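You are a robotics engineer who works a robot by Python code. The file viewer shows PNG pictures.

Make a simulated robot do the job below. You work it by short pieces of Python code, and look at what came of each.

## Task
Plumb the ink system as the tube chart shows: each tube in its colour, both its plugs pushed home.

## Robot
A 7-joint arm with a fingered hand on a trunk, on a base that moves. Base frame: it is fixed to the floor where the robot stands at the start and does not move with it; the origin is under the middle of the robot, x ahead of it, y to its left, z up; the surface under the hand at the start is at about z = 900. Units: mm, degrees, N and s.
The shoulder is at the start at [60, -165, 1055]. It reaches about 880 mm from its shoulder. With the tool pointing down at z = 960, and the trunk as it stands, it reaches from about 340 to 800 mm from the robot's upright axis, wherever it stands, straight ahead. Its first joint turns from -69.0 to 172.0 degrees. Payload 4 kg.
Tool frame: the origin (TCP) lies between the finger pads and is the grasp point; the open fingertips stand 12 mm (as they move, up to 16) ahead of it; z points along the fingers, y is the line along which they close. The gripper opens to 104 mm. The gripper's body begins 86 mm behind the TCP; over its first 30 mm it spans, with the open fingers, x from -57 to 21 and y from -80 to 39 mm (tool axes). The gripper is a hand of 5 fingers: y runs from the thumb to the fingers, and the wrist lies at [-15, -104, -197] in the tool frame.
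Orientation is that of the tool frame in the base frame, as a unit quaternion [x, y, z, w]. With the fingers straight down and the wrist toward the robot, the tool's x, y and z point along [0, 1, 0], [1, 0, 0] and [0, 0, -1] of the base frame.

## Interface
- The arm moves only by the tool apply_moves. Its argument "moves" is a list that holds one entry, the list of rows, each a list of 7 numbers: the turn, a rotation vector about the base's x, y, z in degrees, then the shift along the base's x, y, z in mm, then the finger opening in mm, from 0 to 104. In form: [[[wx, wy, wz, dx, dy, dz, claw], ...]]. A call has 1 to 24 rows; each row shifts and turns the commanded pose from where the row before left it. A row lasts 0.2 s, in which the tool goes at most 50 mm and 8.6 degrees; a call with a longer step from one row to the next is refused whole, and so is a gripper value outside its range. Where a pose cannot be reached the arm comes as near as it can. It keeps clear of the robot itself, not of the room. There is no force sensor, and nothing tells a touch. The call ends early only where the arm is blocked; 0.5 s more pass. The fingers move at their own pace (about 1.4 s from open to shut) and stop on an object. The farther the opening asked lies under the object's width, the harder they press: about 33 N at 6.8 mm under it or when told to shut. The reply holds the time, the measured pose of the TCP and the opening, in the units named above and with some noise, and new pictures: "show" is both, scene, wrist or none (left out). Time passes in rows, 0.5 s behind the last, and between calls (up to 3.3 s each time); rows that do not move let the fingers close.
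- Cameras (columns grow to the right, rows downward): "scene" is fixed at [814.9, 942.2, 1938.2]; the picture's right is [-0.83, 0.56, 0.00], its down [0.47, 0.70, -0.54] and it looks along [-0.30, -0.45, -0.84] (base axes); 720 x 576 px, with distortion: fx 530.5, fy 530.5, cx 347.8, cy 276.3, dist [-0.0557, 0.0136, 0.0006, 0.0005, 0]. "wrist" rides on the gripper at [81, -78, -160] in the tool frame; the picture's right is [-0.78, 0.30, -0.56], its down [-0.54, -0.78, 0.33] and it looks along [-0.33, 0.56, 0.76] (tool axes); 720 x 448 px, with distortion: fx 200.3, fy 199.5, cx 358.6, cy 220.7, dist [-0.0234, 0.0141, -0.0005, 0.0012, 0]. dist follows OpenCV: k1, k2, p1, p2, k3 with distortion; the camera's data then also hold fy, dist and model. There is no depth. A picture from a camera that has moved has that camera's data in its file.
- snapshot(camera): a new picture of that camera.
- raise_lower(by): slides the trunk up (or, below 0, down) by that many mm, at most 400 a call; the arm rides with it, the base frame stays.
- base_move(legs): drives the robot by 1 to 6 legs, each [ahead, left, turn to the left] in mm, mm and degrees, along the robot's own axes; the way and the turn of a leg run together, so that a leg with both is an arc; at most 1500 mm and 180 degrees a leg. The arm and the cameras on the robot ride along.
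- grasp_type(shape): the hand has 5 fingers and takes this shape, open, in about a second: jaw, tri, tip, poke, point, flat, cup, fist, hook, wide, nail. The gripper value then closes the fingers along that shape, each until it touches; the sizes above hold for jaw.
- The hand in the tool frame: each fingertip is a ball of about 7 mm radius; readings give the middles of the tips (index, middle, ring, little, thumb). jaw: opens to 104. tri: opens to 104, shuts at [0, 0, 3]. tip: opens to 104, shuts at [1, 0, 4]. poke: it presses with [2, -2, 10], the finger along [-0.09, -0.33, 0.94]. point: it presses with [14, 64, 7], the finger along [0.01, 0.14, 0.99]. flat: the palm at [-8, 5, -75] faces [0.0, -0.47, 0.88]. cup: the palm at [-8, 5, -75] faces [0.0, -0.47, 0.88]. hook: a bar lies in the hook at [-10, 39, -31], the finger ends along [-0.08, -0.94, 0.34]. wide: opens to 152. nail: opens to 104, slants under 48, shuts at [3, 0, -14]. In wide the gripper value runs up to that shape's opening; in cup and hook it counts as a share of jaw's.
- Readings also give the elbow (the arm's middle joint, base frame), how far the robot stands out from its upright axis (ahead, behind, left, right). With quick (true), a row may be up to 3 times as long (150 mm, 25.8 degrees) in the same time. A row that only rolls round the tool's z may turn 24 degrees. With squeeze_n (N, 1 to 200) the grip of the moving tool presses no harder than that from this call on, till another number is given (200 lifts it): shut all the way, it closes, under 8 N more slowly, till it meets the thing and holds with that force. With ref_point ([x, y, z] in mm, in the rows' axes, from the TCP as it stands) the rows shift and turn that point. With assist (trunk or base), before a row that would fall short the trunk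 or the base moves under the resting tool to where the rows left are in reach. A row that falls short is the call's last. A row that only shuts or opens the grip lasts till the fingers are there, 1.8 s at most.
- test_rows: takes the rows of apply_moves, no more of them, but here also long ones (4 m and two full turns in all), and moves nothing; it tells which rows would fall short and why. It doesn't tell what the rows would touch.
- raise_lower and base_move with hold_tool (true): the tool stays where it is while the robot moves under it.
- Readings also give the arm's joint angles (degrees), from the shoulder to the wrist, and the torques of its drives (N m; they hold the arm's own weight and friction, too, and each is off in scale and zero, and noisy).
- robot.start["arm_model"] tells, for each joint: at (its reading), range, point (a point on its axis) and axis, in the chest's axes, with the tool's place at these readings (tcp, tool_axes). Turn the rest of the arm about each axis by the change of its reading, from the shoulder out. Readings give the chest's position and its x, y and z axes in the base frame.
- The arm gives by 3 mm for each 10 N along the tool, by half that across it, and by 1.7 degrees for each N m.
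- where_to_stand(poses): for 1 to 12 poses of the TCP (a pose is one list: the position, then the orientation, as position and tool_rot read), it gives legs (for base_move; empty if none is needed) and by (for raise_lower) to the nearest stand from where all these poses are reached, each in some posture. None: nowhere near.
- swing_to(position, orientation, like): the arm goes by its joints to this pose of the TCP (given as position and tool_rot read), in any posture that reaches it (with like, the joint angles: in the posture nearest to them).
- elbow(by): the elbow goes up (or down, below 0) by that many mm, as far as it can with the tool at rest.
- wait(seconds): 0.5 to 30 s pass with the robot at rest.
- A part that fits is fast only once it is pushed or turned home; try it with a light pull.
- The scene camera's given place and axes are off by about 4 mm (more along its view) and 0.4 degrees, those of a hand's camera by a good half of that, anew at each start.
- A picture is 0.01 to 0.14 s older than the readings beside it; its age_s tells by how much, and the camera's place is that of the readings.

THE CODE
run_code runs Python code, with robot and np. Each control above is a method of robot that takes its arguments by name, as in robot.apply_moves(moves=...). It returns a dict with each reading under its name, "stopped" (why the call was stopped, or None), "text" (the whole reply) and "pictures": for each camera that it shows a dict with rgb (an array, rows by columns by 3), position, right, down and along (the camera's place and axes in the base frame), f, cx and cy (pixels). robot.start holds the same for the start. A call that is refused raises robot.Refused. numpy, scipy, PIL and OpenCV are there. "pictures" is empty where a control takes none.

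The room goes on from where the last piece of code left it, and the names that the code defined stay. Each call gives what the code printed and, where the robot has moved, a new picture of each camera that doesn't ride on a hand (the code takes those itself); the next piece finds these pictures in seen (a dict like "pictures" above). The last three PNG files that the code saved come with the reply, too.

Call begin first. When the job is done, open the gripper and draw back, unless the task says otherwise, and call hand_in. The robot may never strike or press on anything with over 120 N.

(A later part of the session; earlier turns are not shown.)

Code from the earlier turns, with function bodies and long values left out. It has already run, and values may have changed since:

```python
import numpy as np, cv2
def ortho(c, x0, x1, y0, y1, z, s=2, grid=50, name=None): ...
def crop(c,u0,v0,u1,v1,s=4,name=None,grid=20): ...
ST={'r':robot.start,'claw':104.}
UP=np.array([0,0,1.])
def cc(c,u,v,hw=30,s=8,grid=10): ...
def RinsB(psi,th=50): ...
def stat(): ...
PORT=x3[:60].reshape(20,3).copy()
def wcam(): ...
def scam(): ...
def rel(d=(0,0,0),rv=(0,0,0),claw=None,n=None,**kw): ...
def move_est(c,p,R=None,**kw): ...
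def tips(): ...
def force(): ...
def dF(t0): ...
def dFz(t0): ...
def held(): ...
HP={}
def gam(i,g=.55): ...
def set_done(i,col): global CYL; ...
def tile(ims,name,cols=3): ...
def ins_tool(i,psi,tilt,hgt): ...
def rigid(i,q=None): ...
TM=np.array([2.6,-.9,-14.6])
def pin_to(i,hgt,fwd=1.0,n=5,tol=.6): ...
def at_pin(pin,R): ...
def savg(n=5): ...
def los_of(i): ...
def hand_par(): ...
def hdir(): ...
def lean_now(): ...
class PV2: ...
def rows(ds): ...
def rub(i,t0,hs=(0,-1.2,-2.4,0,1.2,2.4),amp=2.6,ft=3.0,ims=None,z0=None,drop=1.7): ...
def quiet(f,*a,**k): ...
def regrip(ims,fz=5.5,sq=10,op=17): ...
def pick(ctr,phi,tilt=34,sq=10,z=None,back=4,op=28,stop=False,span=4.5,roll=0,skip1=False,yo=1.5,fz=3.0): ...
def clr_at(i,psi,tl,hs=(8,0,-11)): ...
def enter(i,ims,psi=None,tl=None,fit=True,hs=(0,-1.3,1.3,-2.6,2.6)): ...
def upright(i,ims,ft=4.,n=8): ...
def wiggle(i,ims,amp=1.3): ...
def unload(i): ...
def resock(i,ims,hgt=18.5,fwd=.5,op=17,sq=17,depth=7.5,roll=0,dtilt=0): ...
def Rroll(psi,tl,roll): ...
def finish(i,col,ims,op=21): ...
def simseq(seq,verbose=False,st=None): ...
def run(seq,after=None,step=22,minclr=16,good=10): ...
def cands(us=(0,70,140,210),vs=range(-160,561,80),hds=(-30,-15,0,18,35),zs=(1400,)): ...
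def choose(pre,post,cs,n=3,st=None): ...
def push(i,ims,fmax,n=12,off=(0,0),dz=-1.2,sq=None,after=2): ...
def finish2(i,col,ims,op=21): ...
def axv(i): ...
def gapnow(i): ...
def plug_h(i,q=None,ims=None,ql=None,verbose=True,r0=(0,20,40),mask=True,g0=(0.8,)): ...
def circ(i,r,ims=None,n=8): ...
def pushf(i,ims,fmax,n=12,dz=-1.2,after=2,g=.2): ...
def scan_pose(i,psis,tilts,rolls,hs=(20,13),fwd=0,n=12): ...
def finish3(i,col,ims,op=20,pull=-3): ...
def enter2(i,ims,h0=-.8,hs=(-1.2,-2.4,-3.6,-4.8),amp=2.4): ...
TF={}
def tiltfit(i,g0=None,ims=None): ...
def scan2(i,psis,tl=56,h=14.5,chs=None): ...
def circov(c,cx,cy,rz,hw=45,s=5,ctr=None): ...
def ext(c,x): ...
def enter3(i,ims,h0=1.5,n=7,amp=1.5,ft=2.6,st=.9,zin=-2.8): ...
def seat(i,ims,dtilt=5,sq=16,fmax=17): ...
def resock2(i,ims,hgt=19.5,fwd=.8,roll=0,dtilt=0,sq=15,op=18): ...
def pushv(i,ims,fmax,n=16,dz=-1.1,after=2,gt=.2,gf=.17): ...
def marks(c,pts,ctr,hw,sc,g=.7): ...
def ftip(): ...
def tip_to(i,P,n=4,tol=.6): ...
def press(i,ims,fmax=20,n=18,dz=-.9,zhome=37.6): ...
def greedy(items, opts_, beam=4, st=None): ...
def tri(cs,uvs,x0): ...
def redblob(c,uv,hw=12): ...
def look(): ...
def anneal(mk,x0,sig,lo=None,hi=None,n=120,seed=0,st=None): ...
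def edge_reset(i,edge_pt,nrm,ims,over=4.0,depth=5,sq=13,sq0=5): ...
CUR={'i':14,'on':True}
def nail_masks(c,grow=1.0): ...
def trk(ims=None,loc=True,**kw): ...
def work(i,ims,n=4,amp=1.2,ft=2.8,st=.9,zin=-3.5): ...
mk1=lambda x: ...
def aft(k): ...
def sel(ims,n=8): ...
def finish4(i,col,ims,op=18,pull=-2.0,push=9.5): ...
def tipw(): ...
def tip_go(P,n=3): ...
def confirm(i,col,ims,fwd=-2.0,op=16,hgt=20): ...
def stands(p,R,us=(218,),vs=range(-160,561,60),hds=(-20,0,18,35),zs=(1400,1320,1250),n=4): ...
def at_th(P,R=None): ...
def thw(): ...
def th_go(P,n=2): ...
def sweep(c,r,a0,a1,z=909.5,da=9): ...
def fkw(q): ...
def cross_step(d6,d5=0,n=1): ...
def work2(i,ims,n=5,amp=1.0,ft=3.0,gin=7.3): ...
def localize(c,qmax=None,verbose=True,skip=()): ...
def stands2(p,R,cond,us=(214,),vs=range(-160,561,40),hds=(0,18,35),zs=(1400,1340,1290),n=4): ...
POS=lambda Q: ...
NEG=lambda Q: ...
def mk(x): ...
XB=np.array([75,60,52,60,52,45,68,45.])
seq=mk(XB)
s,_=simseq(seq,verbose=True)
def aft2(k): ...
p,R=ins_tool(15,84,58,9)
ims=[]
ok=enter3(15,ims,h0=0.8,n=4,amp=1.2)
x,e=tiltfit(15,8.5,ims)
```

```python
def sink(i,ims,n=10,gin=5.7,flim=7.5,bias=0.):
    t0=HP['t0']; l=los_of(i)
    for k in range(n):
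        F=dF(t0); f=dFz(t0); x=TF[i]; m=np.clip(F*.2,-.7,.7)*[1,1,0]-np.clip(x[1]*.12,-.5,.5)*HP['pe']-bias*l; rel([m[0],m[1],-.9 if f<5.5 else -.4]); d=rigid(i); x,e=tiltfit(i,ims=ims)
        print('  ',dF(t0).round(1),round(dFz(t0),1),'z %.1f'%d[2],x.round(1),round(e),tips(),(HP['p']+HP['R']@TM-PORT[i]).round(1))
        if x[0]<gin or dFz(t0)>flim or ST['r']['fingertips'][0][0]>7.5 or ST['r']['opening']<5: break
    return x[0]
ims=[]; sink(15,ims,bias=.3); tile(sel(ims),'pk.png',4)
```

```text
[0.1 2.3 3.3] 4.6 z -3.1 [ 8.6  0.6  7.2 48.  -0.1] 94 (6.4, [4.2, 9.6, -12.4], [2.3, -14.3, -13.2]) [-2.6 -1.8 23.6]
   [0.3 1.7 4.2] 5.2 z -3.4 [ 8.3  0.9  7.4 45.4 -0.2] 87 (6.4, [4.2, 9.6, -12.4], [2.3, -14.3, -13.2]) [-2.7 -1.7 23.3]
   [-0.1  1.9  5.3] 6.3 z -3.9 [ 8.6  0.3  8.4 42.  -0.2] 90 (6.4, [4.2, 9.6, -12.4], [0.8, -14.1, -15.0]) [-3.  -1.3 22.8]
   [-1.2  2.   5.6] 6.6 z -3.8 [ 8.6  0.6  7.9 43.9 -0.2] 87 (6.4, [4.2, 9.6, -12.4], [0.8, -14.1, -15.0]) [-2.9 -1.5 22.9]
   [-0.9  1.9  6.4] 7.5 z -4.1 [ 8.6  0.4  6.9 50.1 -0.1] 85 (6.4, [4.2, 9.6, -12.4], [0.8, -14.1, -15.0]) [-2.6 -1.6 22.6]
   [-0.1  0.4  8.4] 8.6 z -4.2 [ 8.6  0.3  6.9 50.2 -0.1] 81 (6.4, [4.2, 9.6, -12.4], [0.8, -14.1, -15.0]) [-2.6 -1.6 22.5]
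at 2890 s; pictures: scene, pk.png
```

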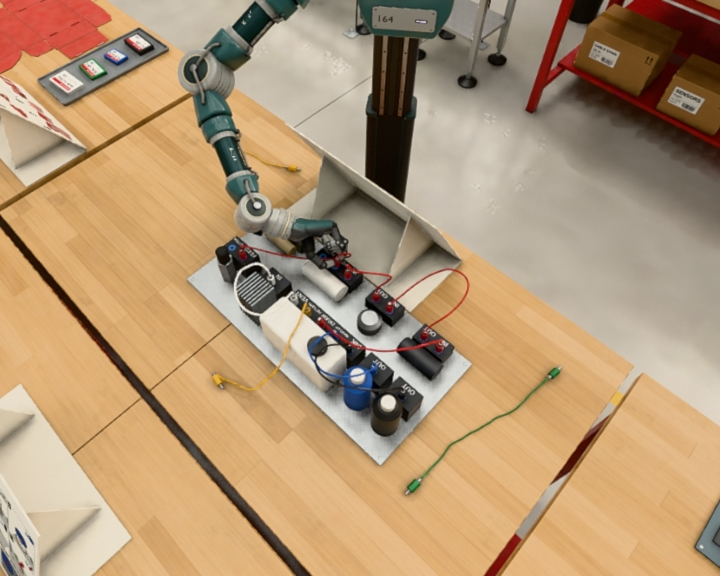

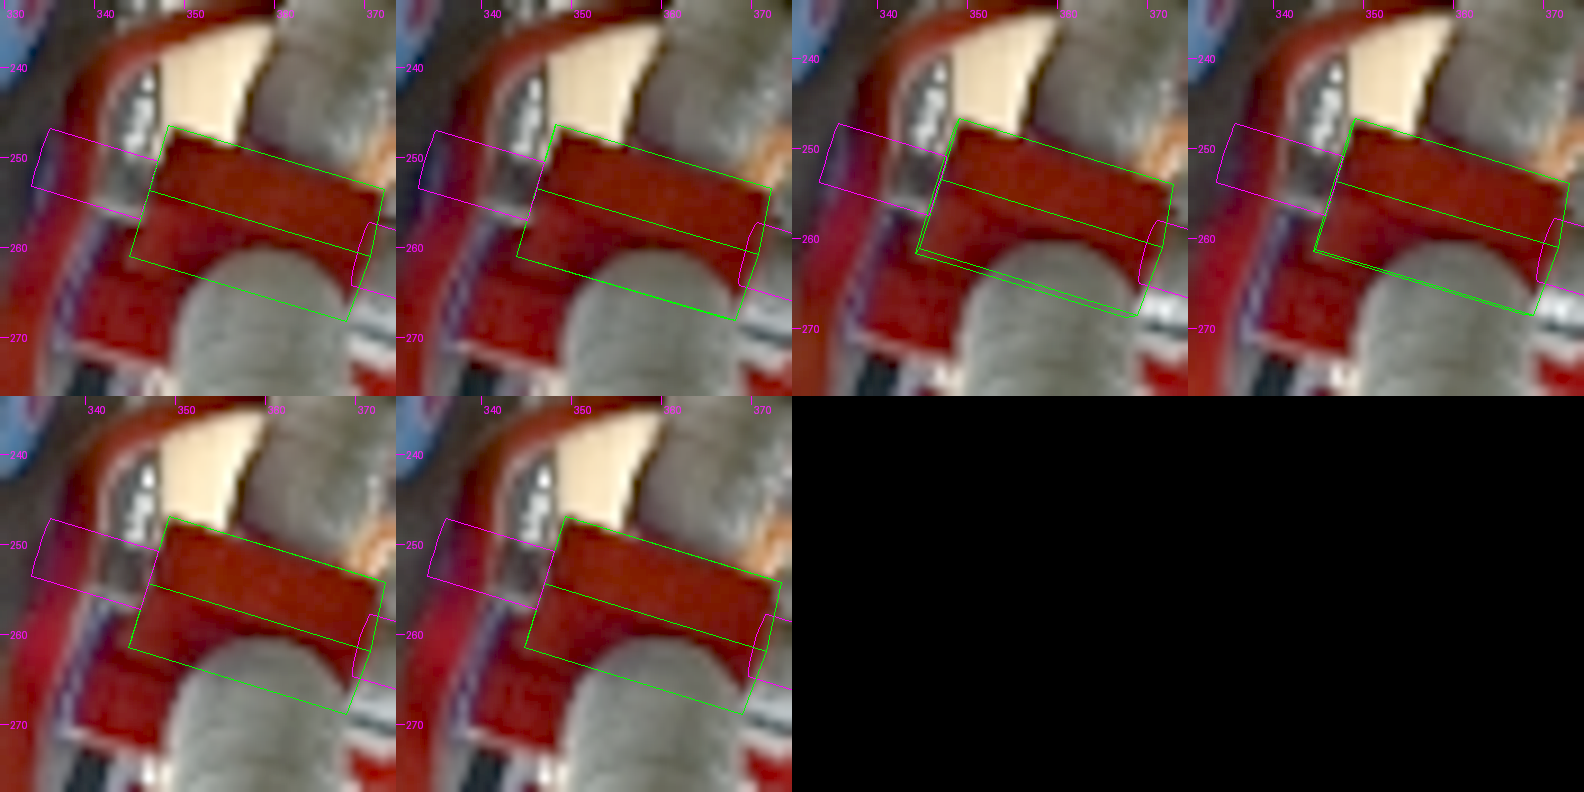

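```python
ims=[]; rel([0,0,2.5],n=2); rel(claw=0,squeeze_n=10,n=1); rigid(15); tiltfit(15); ok=work2(15,ims,n=4,amp=.8); print(ok,tips(),(HP['p']+HP['R']@TM-PORT[15]).round(1)); tile(sel(ims),'pk.png',4)
```

```text
z -4.4 F 4.6 [-0.1  1.6  3.6] [ 8.2  0.1  5.9 50.4 -0.1] 6.3
  z -4.2 F 3.0 [-0.3  2.7  1.5] [ 8.2 -0.6  7.8 50.2 -0.1] 6.3
  z -4.2 F 3.8 [-0.8  2.7  2.3] [ 7.9  1.2  4.5 50.1 -0.2] 6.2
  z -3.8 F 3.0 [-0.6  3.1  1.3] [ 8.   0.9  2.8 51.1 -0.3] 6.2
True (6.2, [3.9, 11.1, -11.4], [2.0, -13.2, -15.4]) [-1.2 -4.8 22.9]
at 2898 s; pictures: scene, pk.png
```

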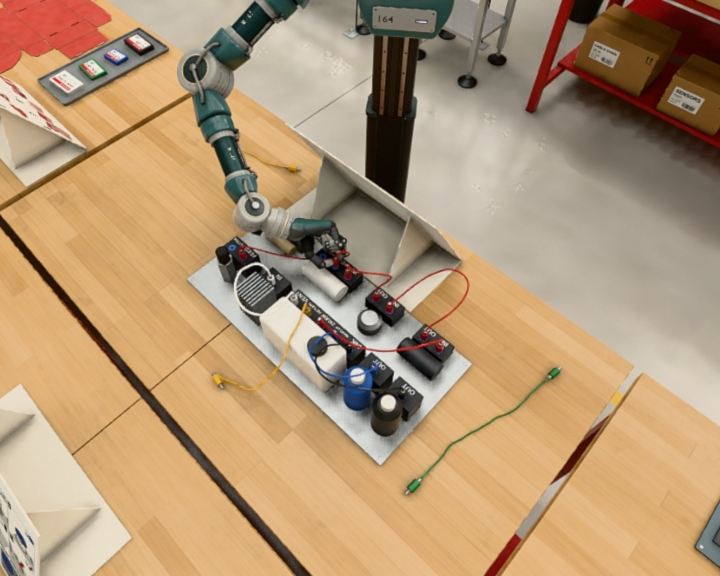

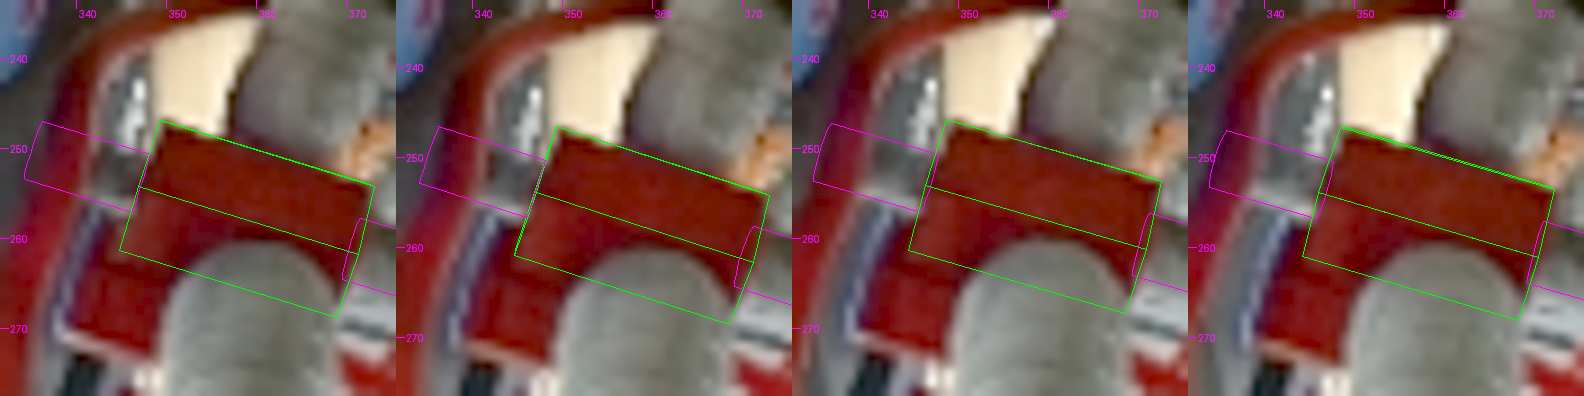

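```python
ims=[]; sink(15,ims,bias=.45,flim=7); tile(sel(ims),'pk.png',4)
```

```text
[-1.2  2.5  3.9] 5.2 z -4.0 [ 8.2  0.4  3.8 51.7 -0.1] 73 (6.2, [3.9, 11.1, -11.4], [0.9, -13.5, -15.3]) [-1.4 -4.6 22.7]
   [-0.9  2.3  3.3] 4.5 z -5.9 [ 6.5  0.2  4.8 54.  -0.1] 77 (6.2, [3.9, 11.1, -11.4], [0.9, -13.5, -15.3]) [-1.4 -4.6 20.8]
   [-1.2  1.7  4.1] 5.0 z -5.9 [ 6.5  0.1  4.8 54.9 -0.1] 73 (6.2, [3.9, 11.1, -11.4], [0.9, -13.5, -15.3]) [-1.5 -4.6 20.8]
   [-1.4  2.4  4.9] 6.2 z -6.2 [ 6.6  0.2  4.2 51.7 -0.1] 78 (6.2, [3.9, 11.1, -11.4], [0.9, -13.5, -15.3]) [-1.2 -4.6 20.5]
   [-1.3  2.2  5.6] 6.8 z -6.3 [ 6.4  0.5  5.7 51.7 -0.1] 84 (6.2, [3.9, 11.1, -11.4], [0.9, -13.5, -15.3]) [-1.3 -4.7 20.4]
   [-1.4  2.1  5.4] 6.5 z -6.3 [ 6.3  0.4  6.6 51.5 -0.1] 84 (6.2, [3.9, 11.1, -11.4], [0.9, -13.5, -15.3]) [-1.3 -4.6 20.4]
   [0.4 2.1 5.9] 7.2 z -6.6 [ 6.3  0.5  4.5 54.9 -0. ] 73 (6.2, [3.9, 11.1, -11.4], [0.9, -13.5, -15.3]) [-1.7 -4.5 20.1]
at 2901 s; pictures: scene, pk.png
```

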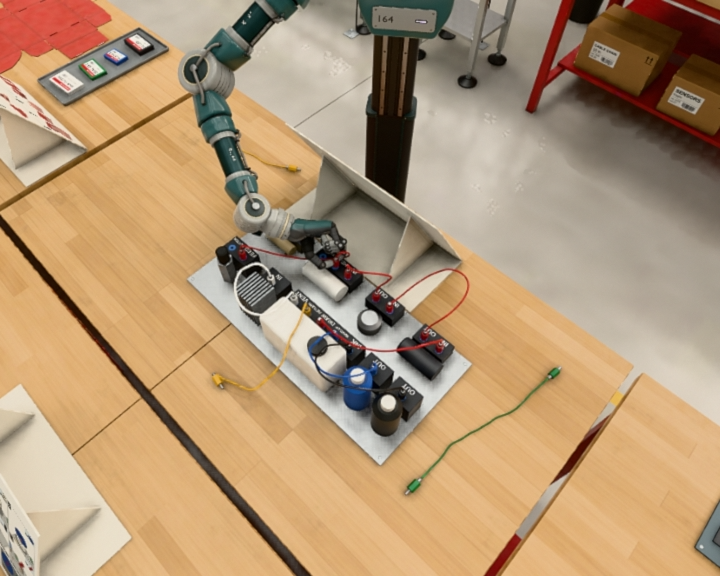

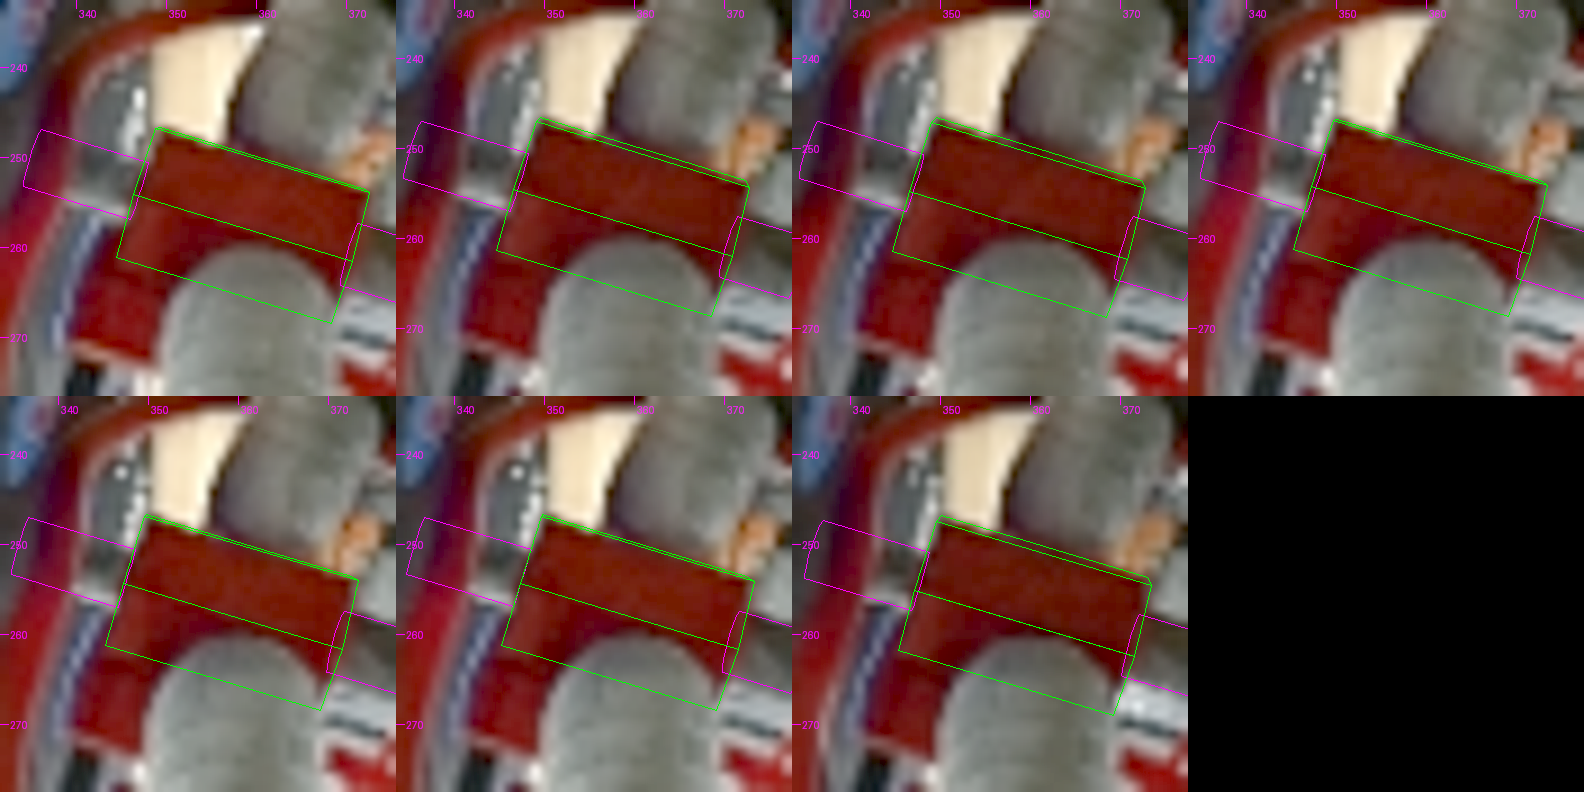

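```python
ims=[]; resock2(15,ims,hgt=23.5,fwd=-.5,sq=14,op=17); g=pushv(15,ims,15.5,n=20,after=4); print(g,tips()); tile(sel(ims),'pk.png',4)
```

```text
pin at [-0.04 -0.24 23.77]
  free [ 6.4  0.6 -0.5 -9.1 -0.3]
   (10.9, [3.5, 12.0, -13.4], [2.7, -14.2, -15.0]) [-0.8 -0.7  1.4]
  F 2.6 z -5.2 gap 6.5 tilt 0.5 0.6 e 77 [-1.9 -2.1  4.1] op 11.0 ix 3.5 th 2.7
  F 3.8 z -5.5 gap 6.5 tilt 0.2 0.7 e 85 [-2.2 -1.8  5.1] op 10.0 ix 3.5 th 1.6
  F 3.7 z -6.9 gap 6.1 tilt -0.8 5.2 e 82 [-1.5 -2.5  5.4] op 10.7 ix 4.1 th 1.6
  F 3.5 z -7.5 gap 6.0 tilt -1.8 6.5 e 80 [-0.7 -1.7  4.5] op 10.7 ix 4.1 th 1.6
  F 5.0 z -8.4 gap 6.0 tilt -1.6 6.8 e 79 [-1.7 -1.5  6.1] op 10.6 ix 4.1 th 0.7
  F 5.9 z -8.4 gap 6.1 tilt -0.5 5.4 e 84 [-1.1 -1.8  7.1] op 9.2 ix 4.1 th 0.8
  F 7.4 z -8.6 gap 6.0 tilt -0.2 6.8 e 82 [-1.4 -2.4  9. ] op 9.2 ix 3.5 th 0.8
  F 8.9 z -9.1 gap 6.0 tilt 0.8 6.7 e 79 [-1.4 -1.9 10.2] op 9.2 ix 3.6 th 0.8
  F 10.4 z -10.2 gap 5.7 tilt 1.2 5.9 e 65 [-0.4 -0.3 10.6] op 9.3 ix 3.7 th 0.3
  F 11.9 z -10.6 gap 5.8 tilt 1.6 6.1 e 67 [-1.4 -2.2 13.4] op 9.6 ix 4.1 th 0.3
  F 13.2 z -11.1 gap 6.0 tilt 0.2 3.3 e 68 [-1.8 -2.4 14.8] op 9.7 ix 4.1 th -1.4
  F 13.3 z -11.2 gap 6.1 tilt 0.2 2.6 e 53 [-1.5 -2.7 15.1] op 9.7 ix 4.1 th -1.4
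  F 13.8 z -12.8 gap 5.5 tilt 0.5 4.8 e 60 [-1.  -0.1 14. ] op 9.7 ix 4.1 th -1.4
  F 14.9 z -13.0 gap 5.5 tilt 0.8 5.5 e 62 [-2.1 -0.6 15.5] op 9.7 ix 4.1 th -1.4
  F 15.0 z -13.6 gap 6.3 tilt 0.2 1.6 e 50 [-2.  -0.9 15.8] op 9.7 ix 4.1 th -1.4
  F 14.6 z -14.8 gap 5.8 tilt -0.4 2.0 e 52 [-1.5 -1.9 15.9] op 9.7 ix 4.1 th -0.6
  F 14.9 z -16.6 gap 6.3 tilt 0.9 2.4 e 47 [-0.3 -2.4 16.4] op 9.7 ix 4.1 th -1.9
  F 15.2 z -16.6 gap 6.2 tilt 0.4 3.7 e 50 [-1.8 -3.1 17.3] op 10.1 ix 4.1 th -1.9
  F 15.9 z -18.2 gap 6.1 tilt 0.9 1.7 e 74 [-0.9 -0.7 16.4] op 10.1 ix 4.1 th -1.9
6.147632216349664 (10.1, [4.1, 11.9, -13.5], [-1.9, -12.9, -15.3])
at 2916 s; pictures: scene, pk.png
```

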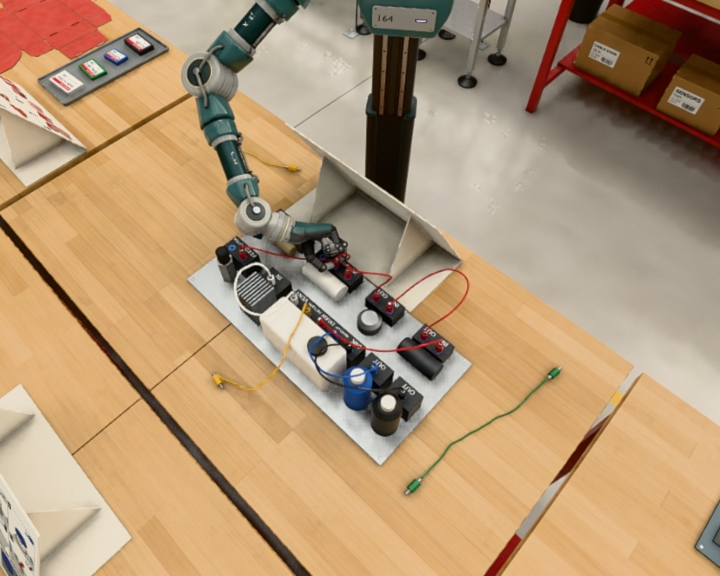

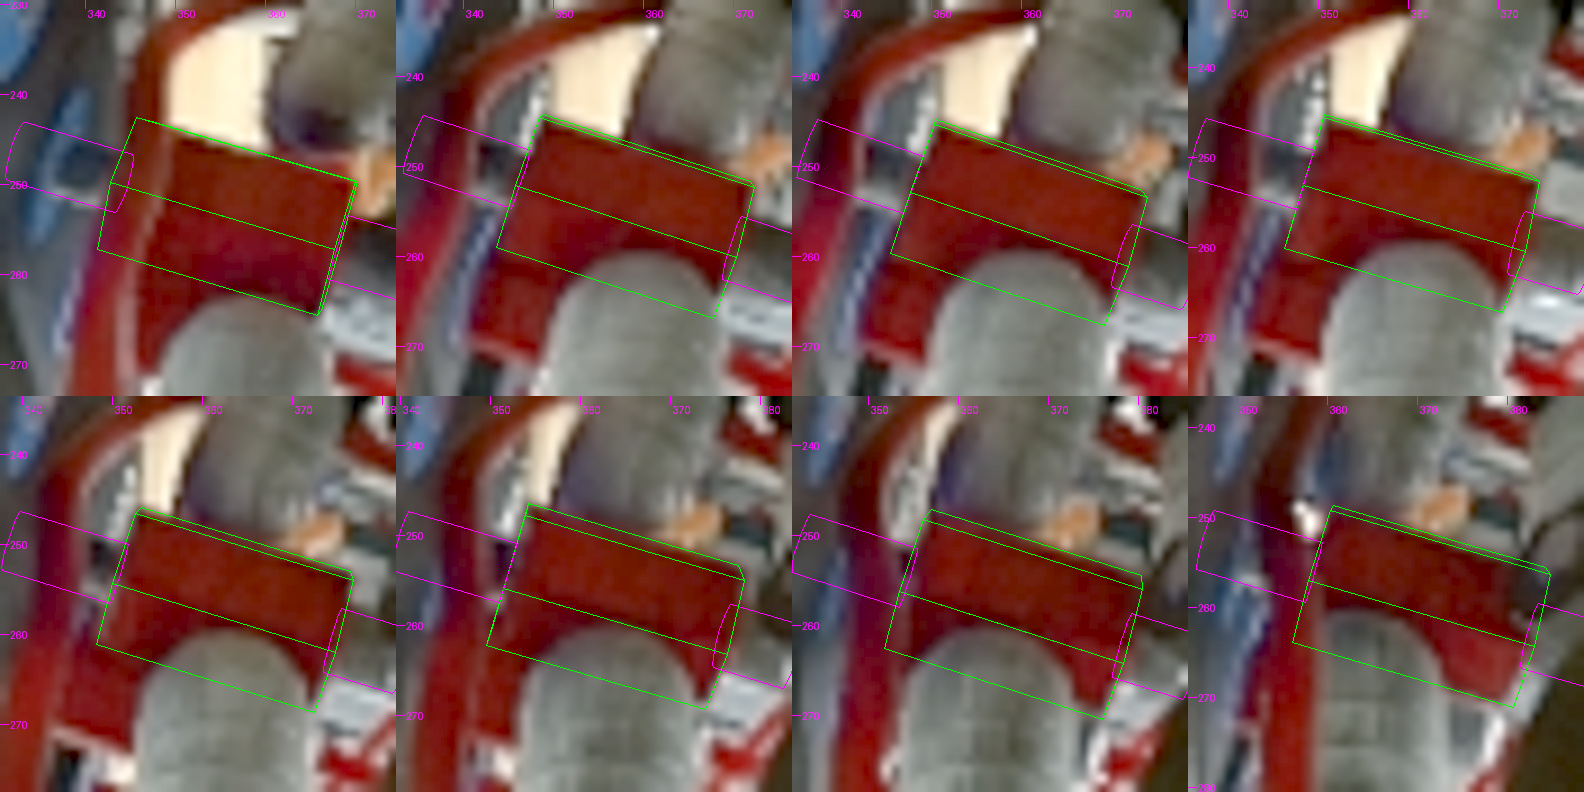

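```python
ims=[]; unload(15); rel(claw=20,n=2); rel([0,0,8],n=2); ims.append(gam(cc(wcam(),345,255,40,6),.6)); h=hdir(); rel(-h*14+[0,0,8],n=3); ims.append(gam(cc(wcam(),345,255,40,6),.6))
rel(-h*14+[0,0,14],n=3); ims.append(gam(cc(wcam(),335,255,60,4),.6)); ims.append(crop(savg(5),300,220,380,300,6)); tile(ims,'pk.png',4); stat()
```

```text
t 2922.1 tcp [527.34 244.27 977.9 ] q [ 43.  51. -74.  82. -40.  50.   9.] elb [ 492. -185. 1239.] open 20.0 clr [43. 33.] chest [  73.   18. 1402.]
at 2922 s; pictures: scene, pk.png
```

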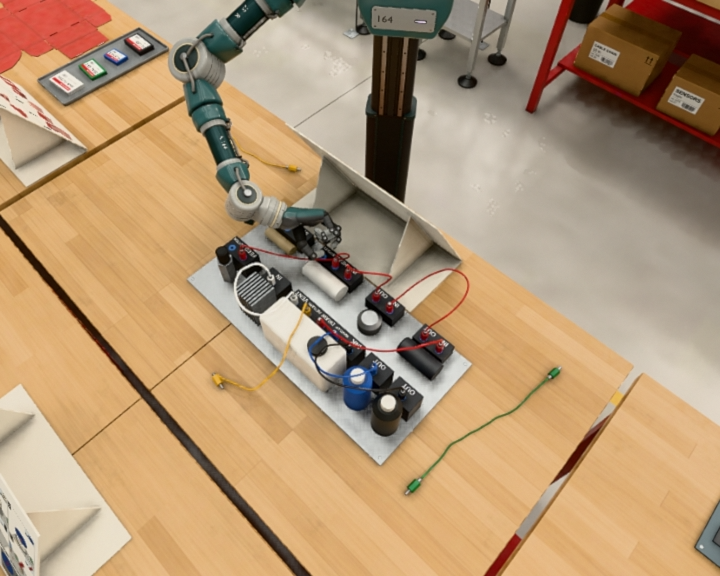

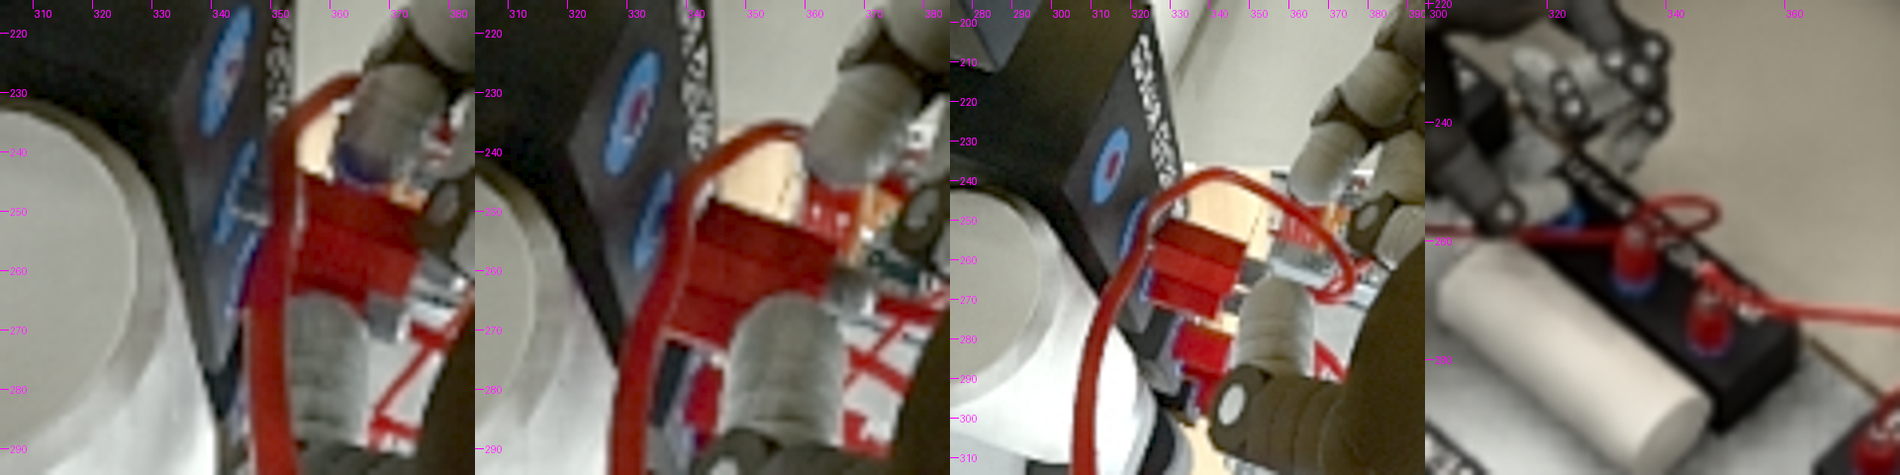

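```python
ims=[]; rel(claw=18,n=1); rigid(15); e=PORT[15]+[0,0,33]-(HP['p']+HP['R']@TM); rel([e[0]-0,e[1]-10,e[2]],n=3); quiet(pin_to,15,33,0.); print('pin',HP['p']+HP['R']@TM-PORT[15]); x,e=tiltfit(15,6.,ims); print(x.round(1))
HP['t0']=t0=force()[0]; rel(claw=0,squeeze_n=10); rel(n=2); print(tips(),dF(t0).round(1)); rigid(15); x,e=tiltfit(15,ims=ims)
def pushc(i,ims,fmax=16,n=16,dz=-1.1):
    t0=HP['t0']; x=TF[i]; F=dF(t0); l=los_of(i); left=None
    for k in range(n):
        pe=HP['pe']; m=np.clip(-x[1]*.15+(F@pe)*.1,-.7,.7)*pe+np.clip((F@l)*.17,-.6,.6)*l
        rel([m[0],m[1],dz]); rigid(i); f=dFz(t0); F=dF(t0); x,e=tiltfit(i,ims=ims); ft=ST['r']['fingertips']
        print('  F %.1f gap %.1f tilt %.1f %.1f'%(f,x[0],x[1],x[2]),F.round(1),'pin',(HP['p']+HP['R']@TM-PORT[i]).round(1),'op',ST['r']['opening'],'ix',ft[0][0],'th',ft[4][0])
        if x[0]<1.2 and f>13: break
        if f>fmax or ft[0][0]>7.5: break
    return x[0]
g=pushc(15,ims); tile(sel(ims),'pk.png',4)
```

```text
pin [-0.13 -0.09 32.57]
[ 6.6 -2.6  1.7 50.3 -0. ]
(9.3, [2.7, 10.3, -13.1], [1.8, -14.6, -15.3]) [-0.2 -1.6  3.2]
  F 3.8 gap 6.5 tilt -2.5 0.4 [-1.1 -1.3  4.7] pin [-0.2 -1.  33.3] op 9.3 ix 2.7 th 1.8
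  F 5.3 gap 6.5 tilt -2.5 0.5 [-0.5 -2.1  6.5] pin [-0.2 -0.6 32.8] op 9.4 ix 2.7 th 1.8
  F 6.1 gap 6.7 tilt -1.7 -0.4 [-0.  -0.5  6.4] pin [-0.6 -1.  32.6] op 9.3 ix 2.7 th 1.8
  F 7.8 gap 6.7 tilt -1.8 -0.4 [-0.4 -0.5  8.1] pin [-0.7 -0.9 32.4] op 9.3 ix 2.7 th 1.6
  F 9.7 gap 6.3 tilt -0.9 0.2 [ 0.3 -1.  10.2] pin [-1.  -1.5 31.4] op 9.6 ix 2.7 th 0.4
  F 11.5 gap 6.3 tilt -0.8 0.2 [ 0.7 -1.7 12.4] pin [-0.9 -1.1 31.1] op 10.2 ix 3.1 th 0.4
  F 12.3 gap 6.4 tilt -0.6 1.2 [-0.  -1.4 13. ] pin [-0.9 -1.1 31. ] op 10.2 ix 3.1 th 0.4
  F 14.1 gap 6.4 tilt -0.5 1.1 [ 0.9 -0.  14. ] pin [-1.  -1.4 30.7] op 10.2 ix 3.1 th -0.3
  F 15.2 gap 5.9 tilt -0.9 -0.0 [ 0.  -1.3 15.9] pin [-0.9 -1.3 30.5] op 9.9 ix 3.1 th -0.3
  F 17.4 gap 6.0 tilt -0.9 -0.0 [-0.1 -2.1 18.6] pin [-1.  -1.  30.1] op 9.9 ix 3.1 th -0.3
at 2931 s; pictures: scene, pk.png
```

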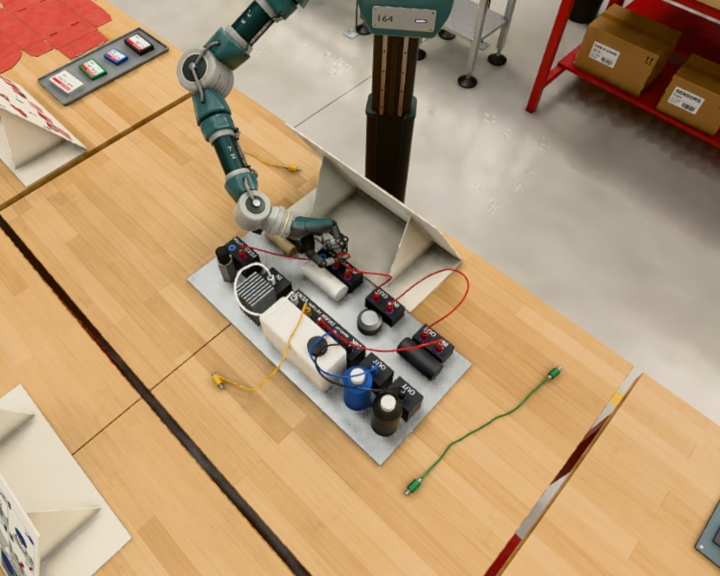

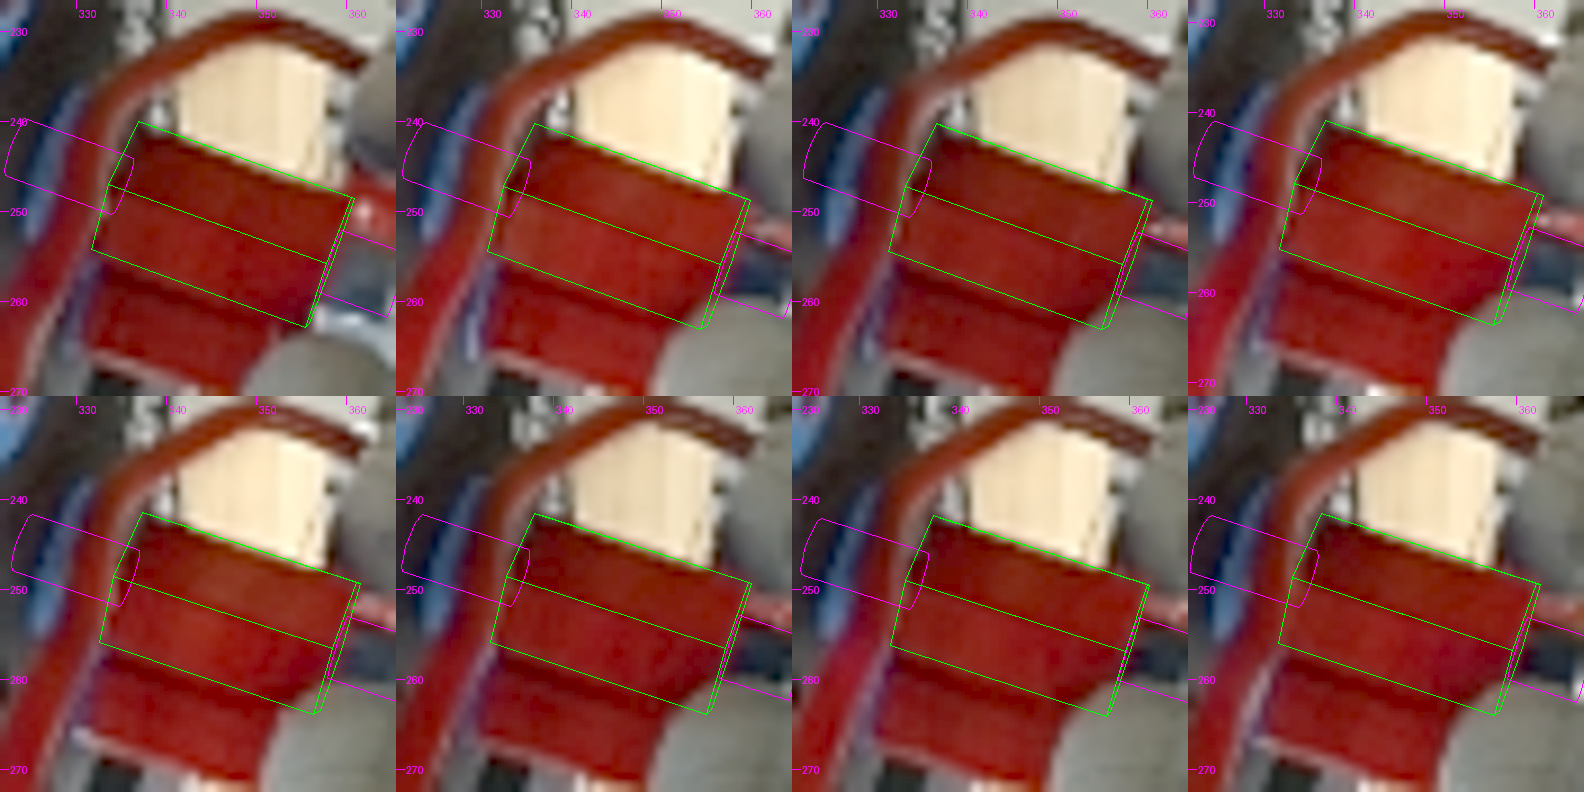

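```python
ims=[]; rel([0,0,2.0],n=2); l=los_of(15); pe=np.cross(UP,l)
for k,r in enumerate((.8,1.3,1.8)):
    P=[0*l]+[r*(np.cos(a)*l+np.sin(a)*pe) for a in np.radians(np.arange(0,361,60))]+[0*l]
    rows([b-a for a,b in zip(P[:-1],P[1:])]); rigid(15); x,e=tiltfit(15,ims=ims); print(r,round(dFz(t0),1),dF(t0).round(1),x.round(1),(HP['p']+HP['R']@TM-PORT[15]).round(1),tips())
    if x[0]<4: break
tile(ims,'pk.png',4)
```

```text
0.8 12.8 [ 2.1 -1.6 13.4] [ 5.8 -0.9  1.5 50.3 -0.3] [-0.6 -1.3 30.1] (9.4, [3.1, 10.5, -14.4], [0.1, -13.2, -15.9])
1.3 13.5 [ 1.1  0.3 13.2] [ 5.7 -1.4 -2.2 50.2 -0.3] [-0.4 -1.6 29.7] (9.4, [3.1, 10.5, -14.4], [0.1, -13.2, -15.9])
1.8 9.8 [ 1.7 -0.7 10.1] [ 3.2 -1.7 -0.6 50.2 -0.2] [-0.1 -2.  29. ] (9.3, [3.5, 11.9, -12.9], [0.1, -13.2, -15.9])
at 2937 s; pictures: scene, pk.png
```

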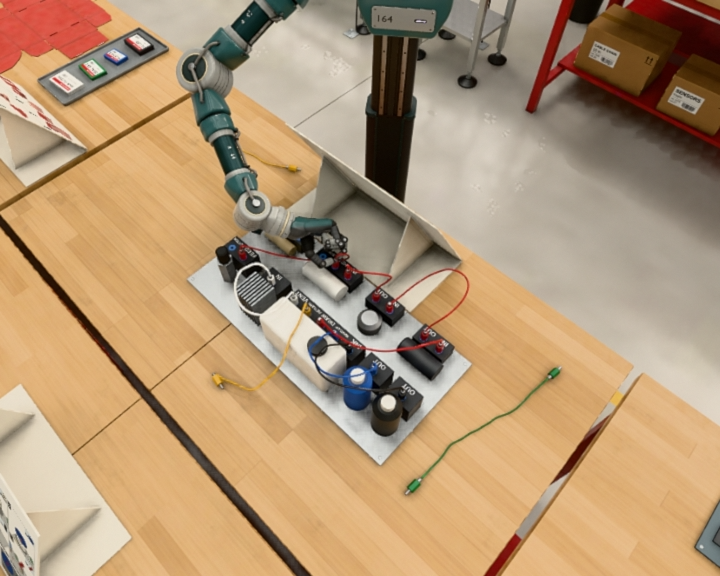

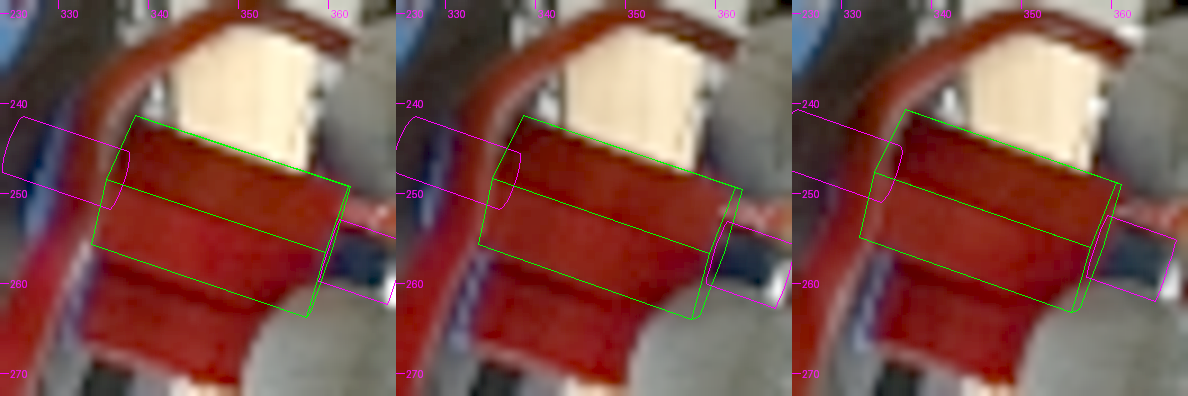

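```python
ims=[]; g=pushc(15,ims,fmax=16.5,n=12); tile(sel(ims),'pk.png',4)
```

```text
F 11.7 gap 3.5 tilt -1.9 -0.6 [ 2.1 -2.  12.6] pin [-0.1 -2.  29. ] op 9.3 ix 3.0 th 0.1
  F 13.8 gap 3.5 tilt -2.0 -0.2 [ 2.  -1.8 14.6] pin [-0.1 -2.1 28.9] op 9.4 ix 3.0 th 0.1
  F 10.9 gap 0.3 tilt -1.2 2.0 [ 2.8  0.4 10.4] pin [-0.4 -2.6 25.7] op 9.2 ix 3.4 th 0.1
  F 12.2 gap 0.3 tilt -0.9 -1.0 [ 2.7 -0.7 12.2] pin [-0.5 -2.9 25.6] op 9.2 ix 3.4 th 0.1
  F 14.2 gap 0.1 tilt -0.3 1.2 [ 1.9  0.1 13.9] pin [-0.5 -3.  25.3] op 9.2 ix 3.4 th 0.1
at 2939 s; pictures: scene, pk.png
```

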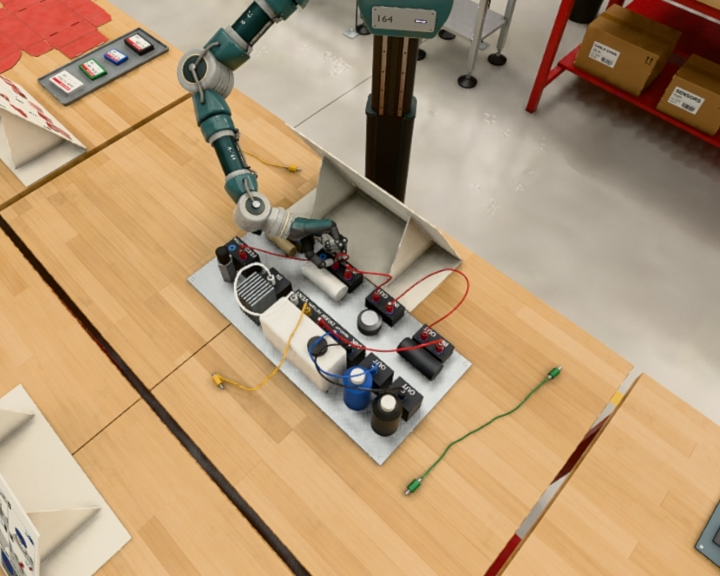

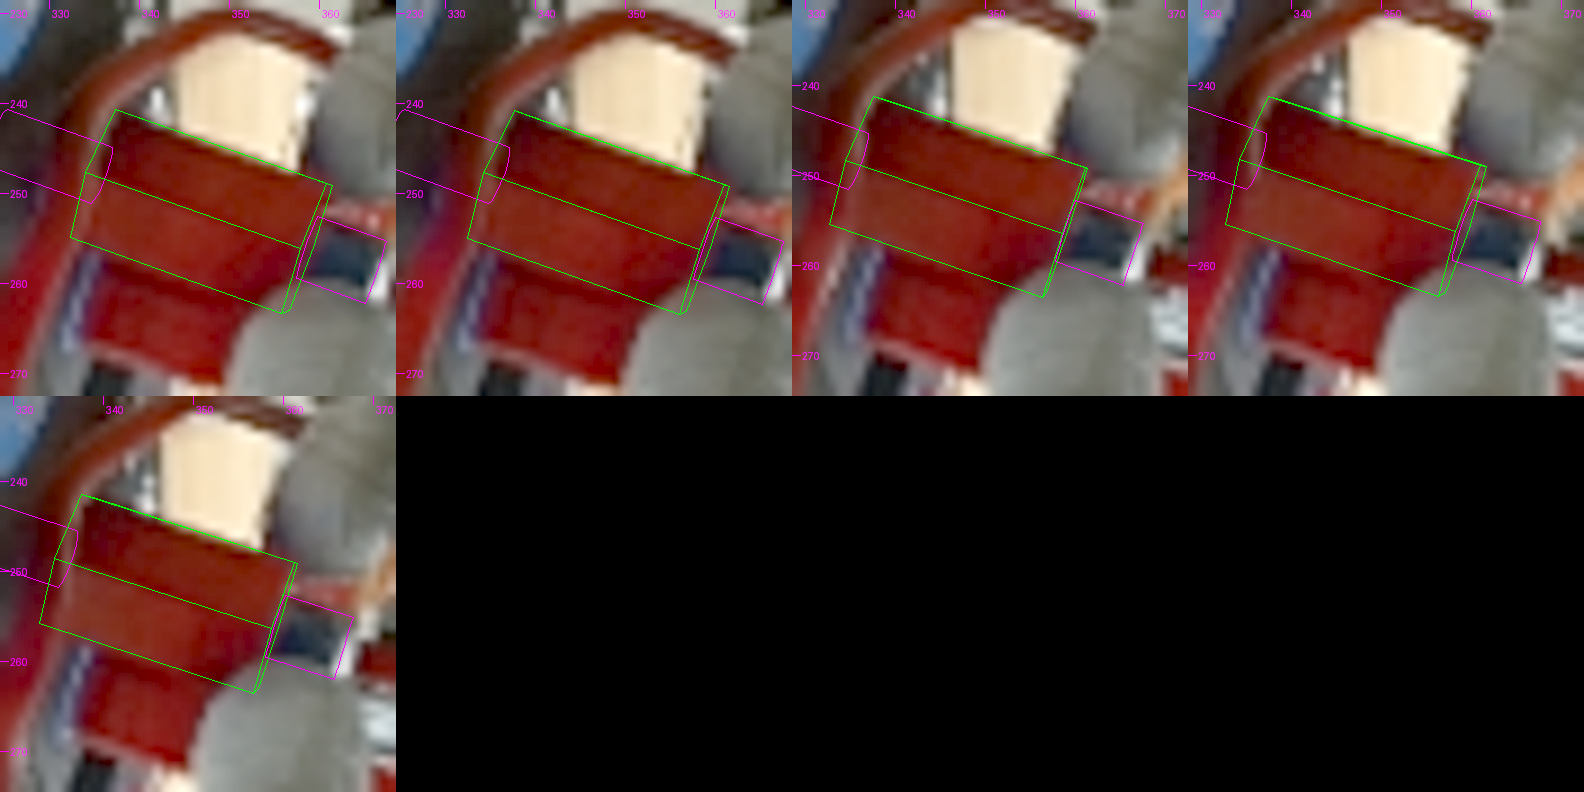

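```python
def release_c(i,col,ims,op=20):
    t0=HP['t0']; f=dFz(t0)
    for k in range(10):
        if f<2.5: break
        F=dF(t0); m=np.clip(F[:2]*.2,-.6,.6); rel([m[0],m[1],2. if f>6 else 1.2]); f=dFz(t0)
    rel(claw=op,n=2); rel([0,0,2]); set_done(i,col); h=hdir(); rel(-h*10); return plug_h(i,ims=ims)
ims=[]
for k in range(2): rel([0,0,-1]); rigid(15); print(round(dFz(t0),1),tiltfit(15)[0].round(1),(HP['p']+HP['R']@TM-PORT[15]).round(1))
release_c(15,'red',ims); h=hdir(); rel(-h*15+[0,0,15],n=2); rel(-h*15+[0,0,35],n=3); ims.append(gam(cc(wcam(),300,265,75,3),.7)); ims.append(crop(savg(5),220,200,380,300,4)); tile(ims,'pk.png',2)
```

```text
16.5 [ 0.1 -0.3  1.1 50.3 -0.1] [-0.3 -3.3 25.1]
15.4 [-0.6  0.1 -1.3 51.8 -0. ] [-0.2 -3.3 24.2]
gap 65 [-0.1, -6.3, 0.0, -0.1]
at 2948 s; pictures: scene, pk.png
```

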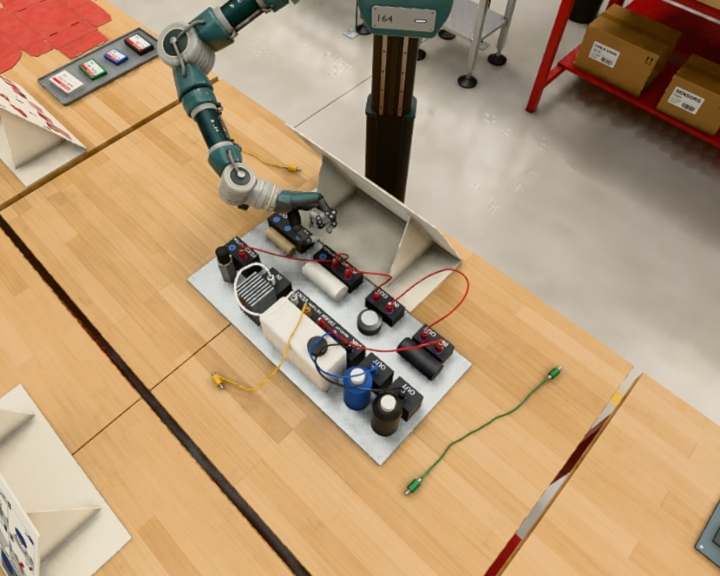

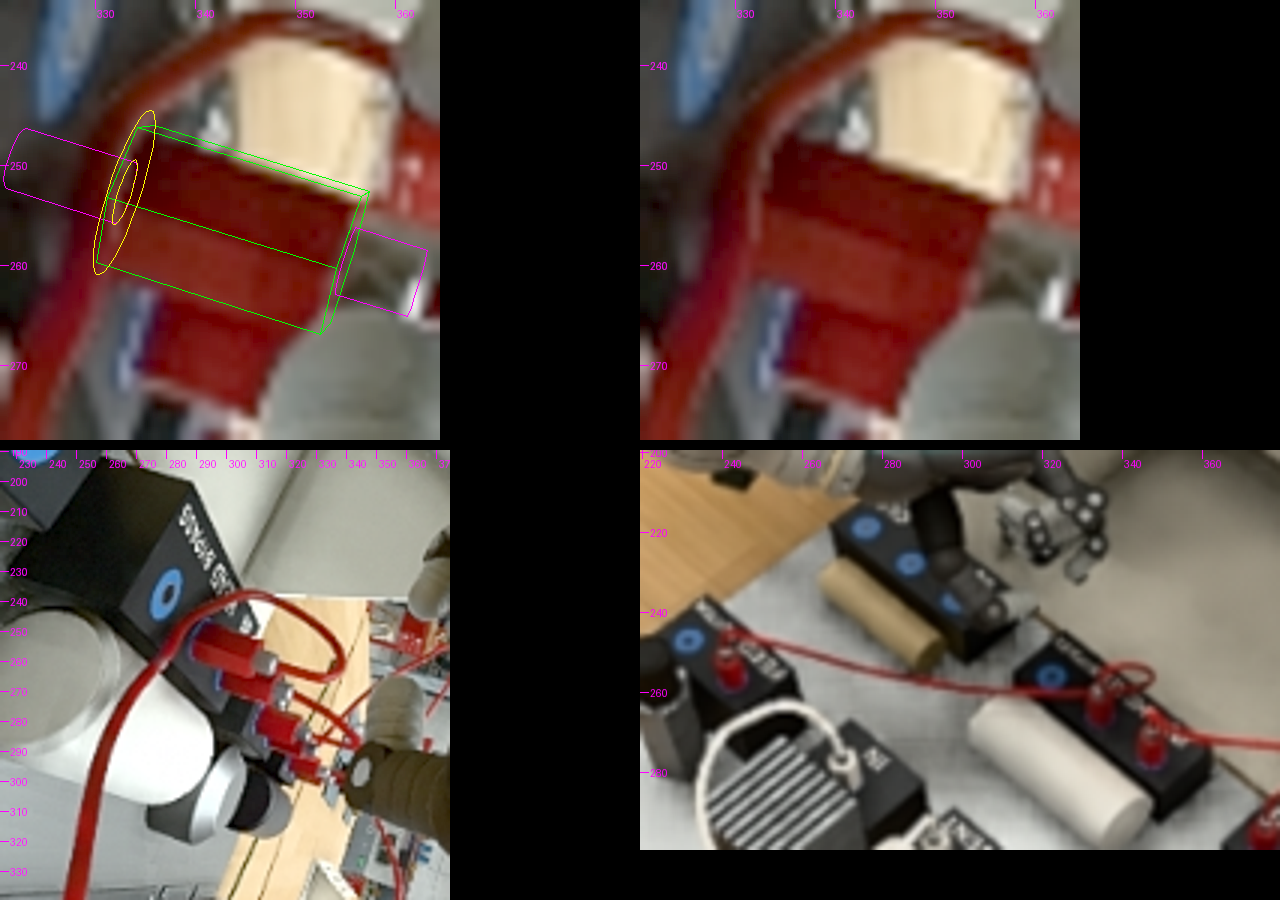

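```python
ST['claw']=40; CUR.update(i=-1,col='yellow')
ok=run([at_pin([550,190,1070],RinsB(84,45)),at_pin([600,0,1120],RinsB(88,10))])
s=savg(5); ortho(s,260,520,-520,40,905,s=2.5,grid=20,name='a.png')
```

```text
t 2951.9 tcp [ 598.22    1.8  1106.3 ] q [ 71.  71. -82.  90. -60.  94.  51.] elb [ 497. -265. 1365.] open 40.4 clr [104. 140.] chest [  74.   16. 1403.]
at 2952 s; pictures: scene, a.png
```

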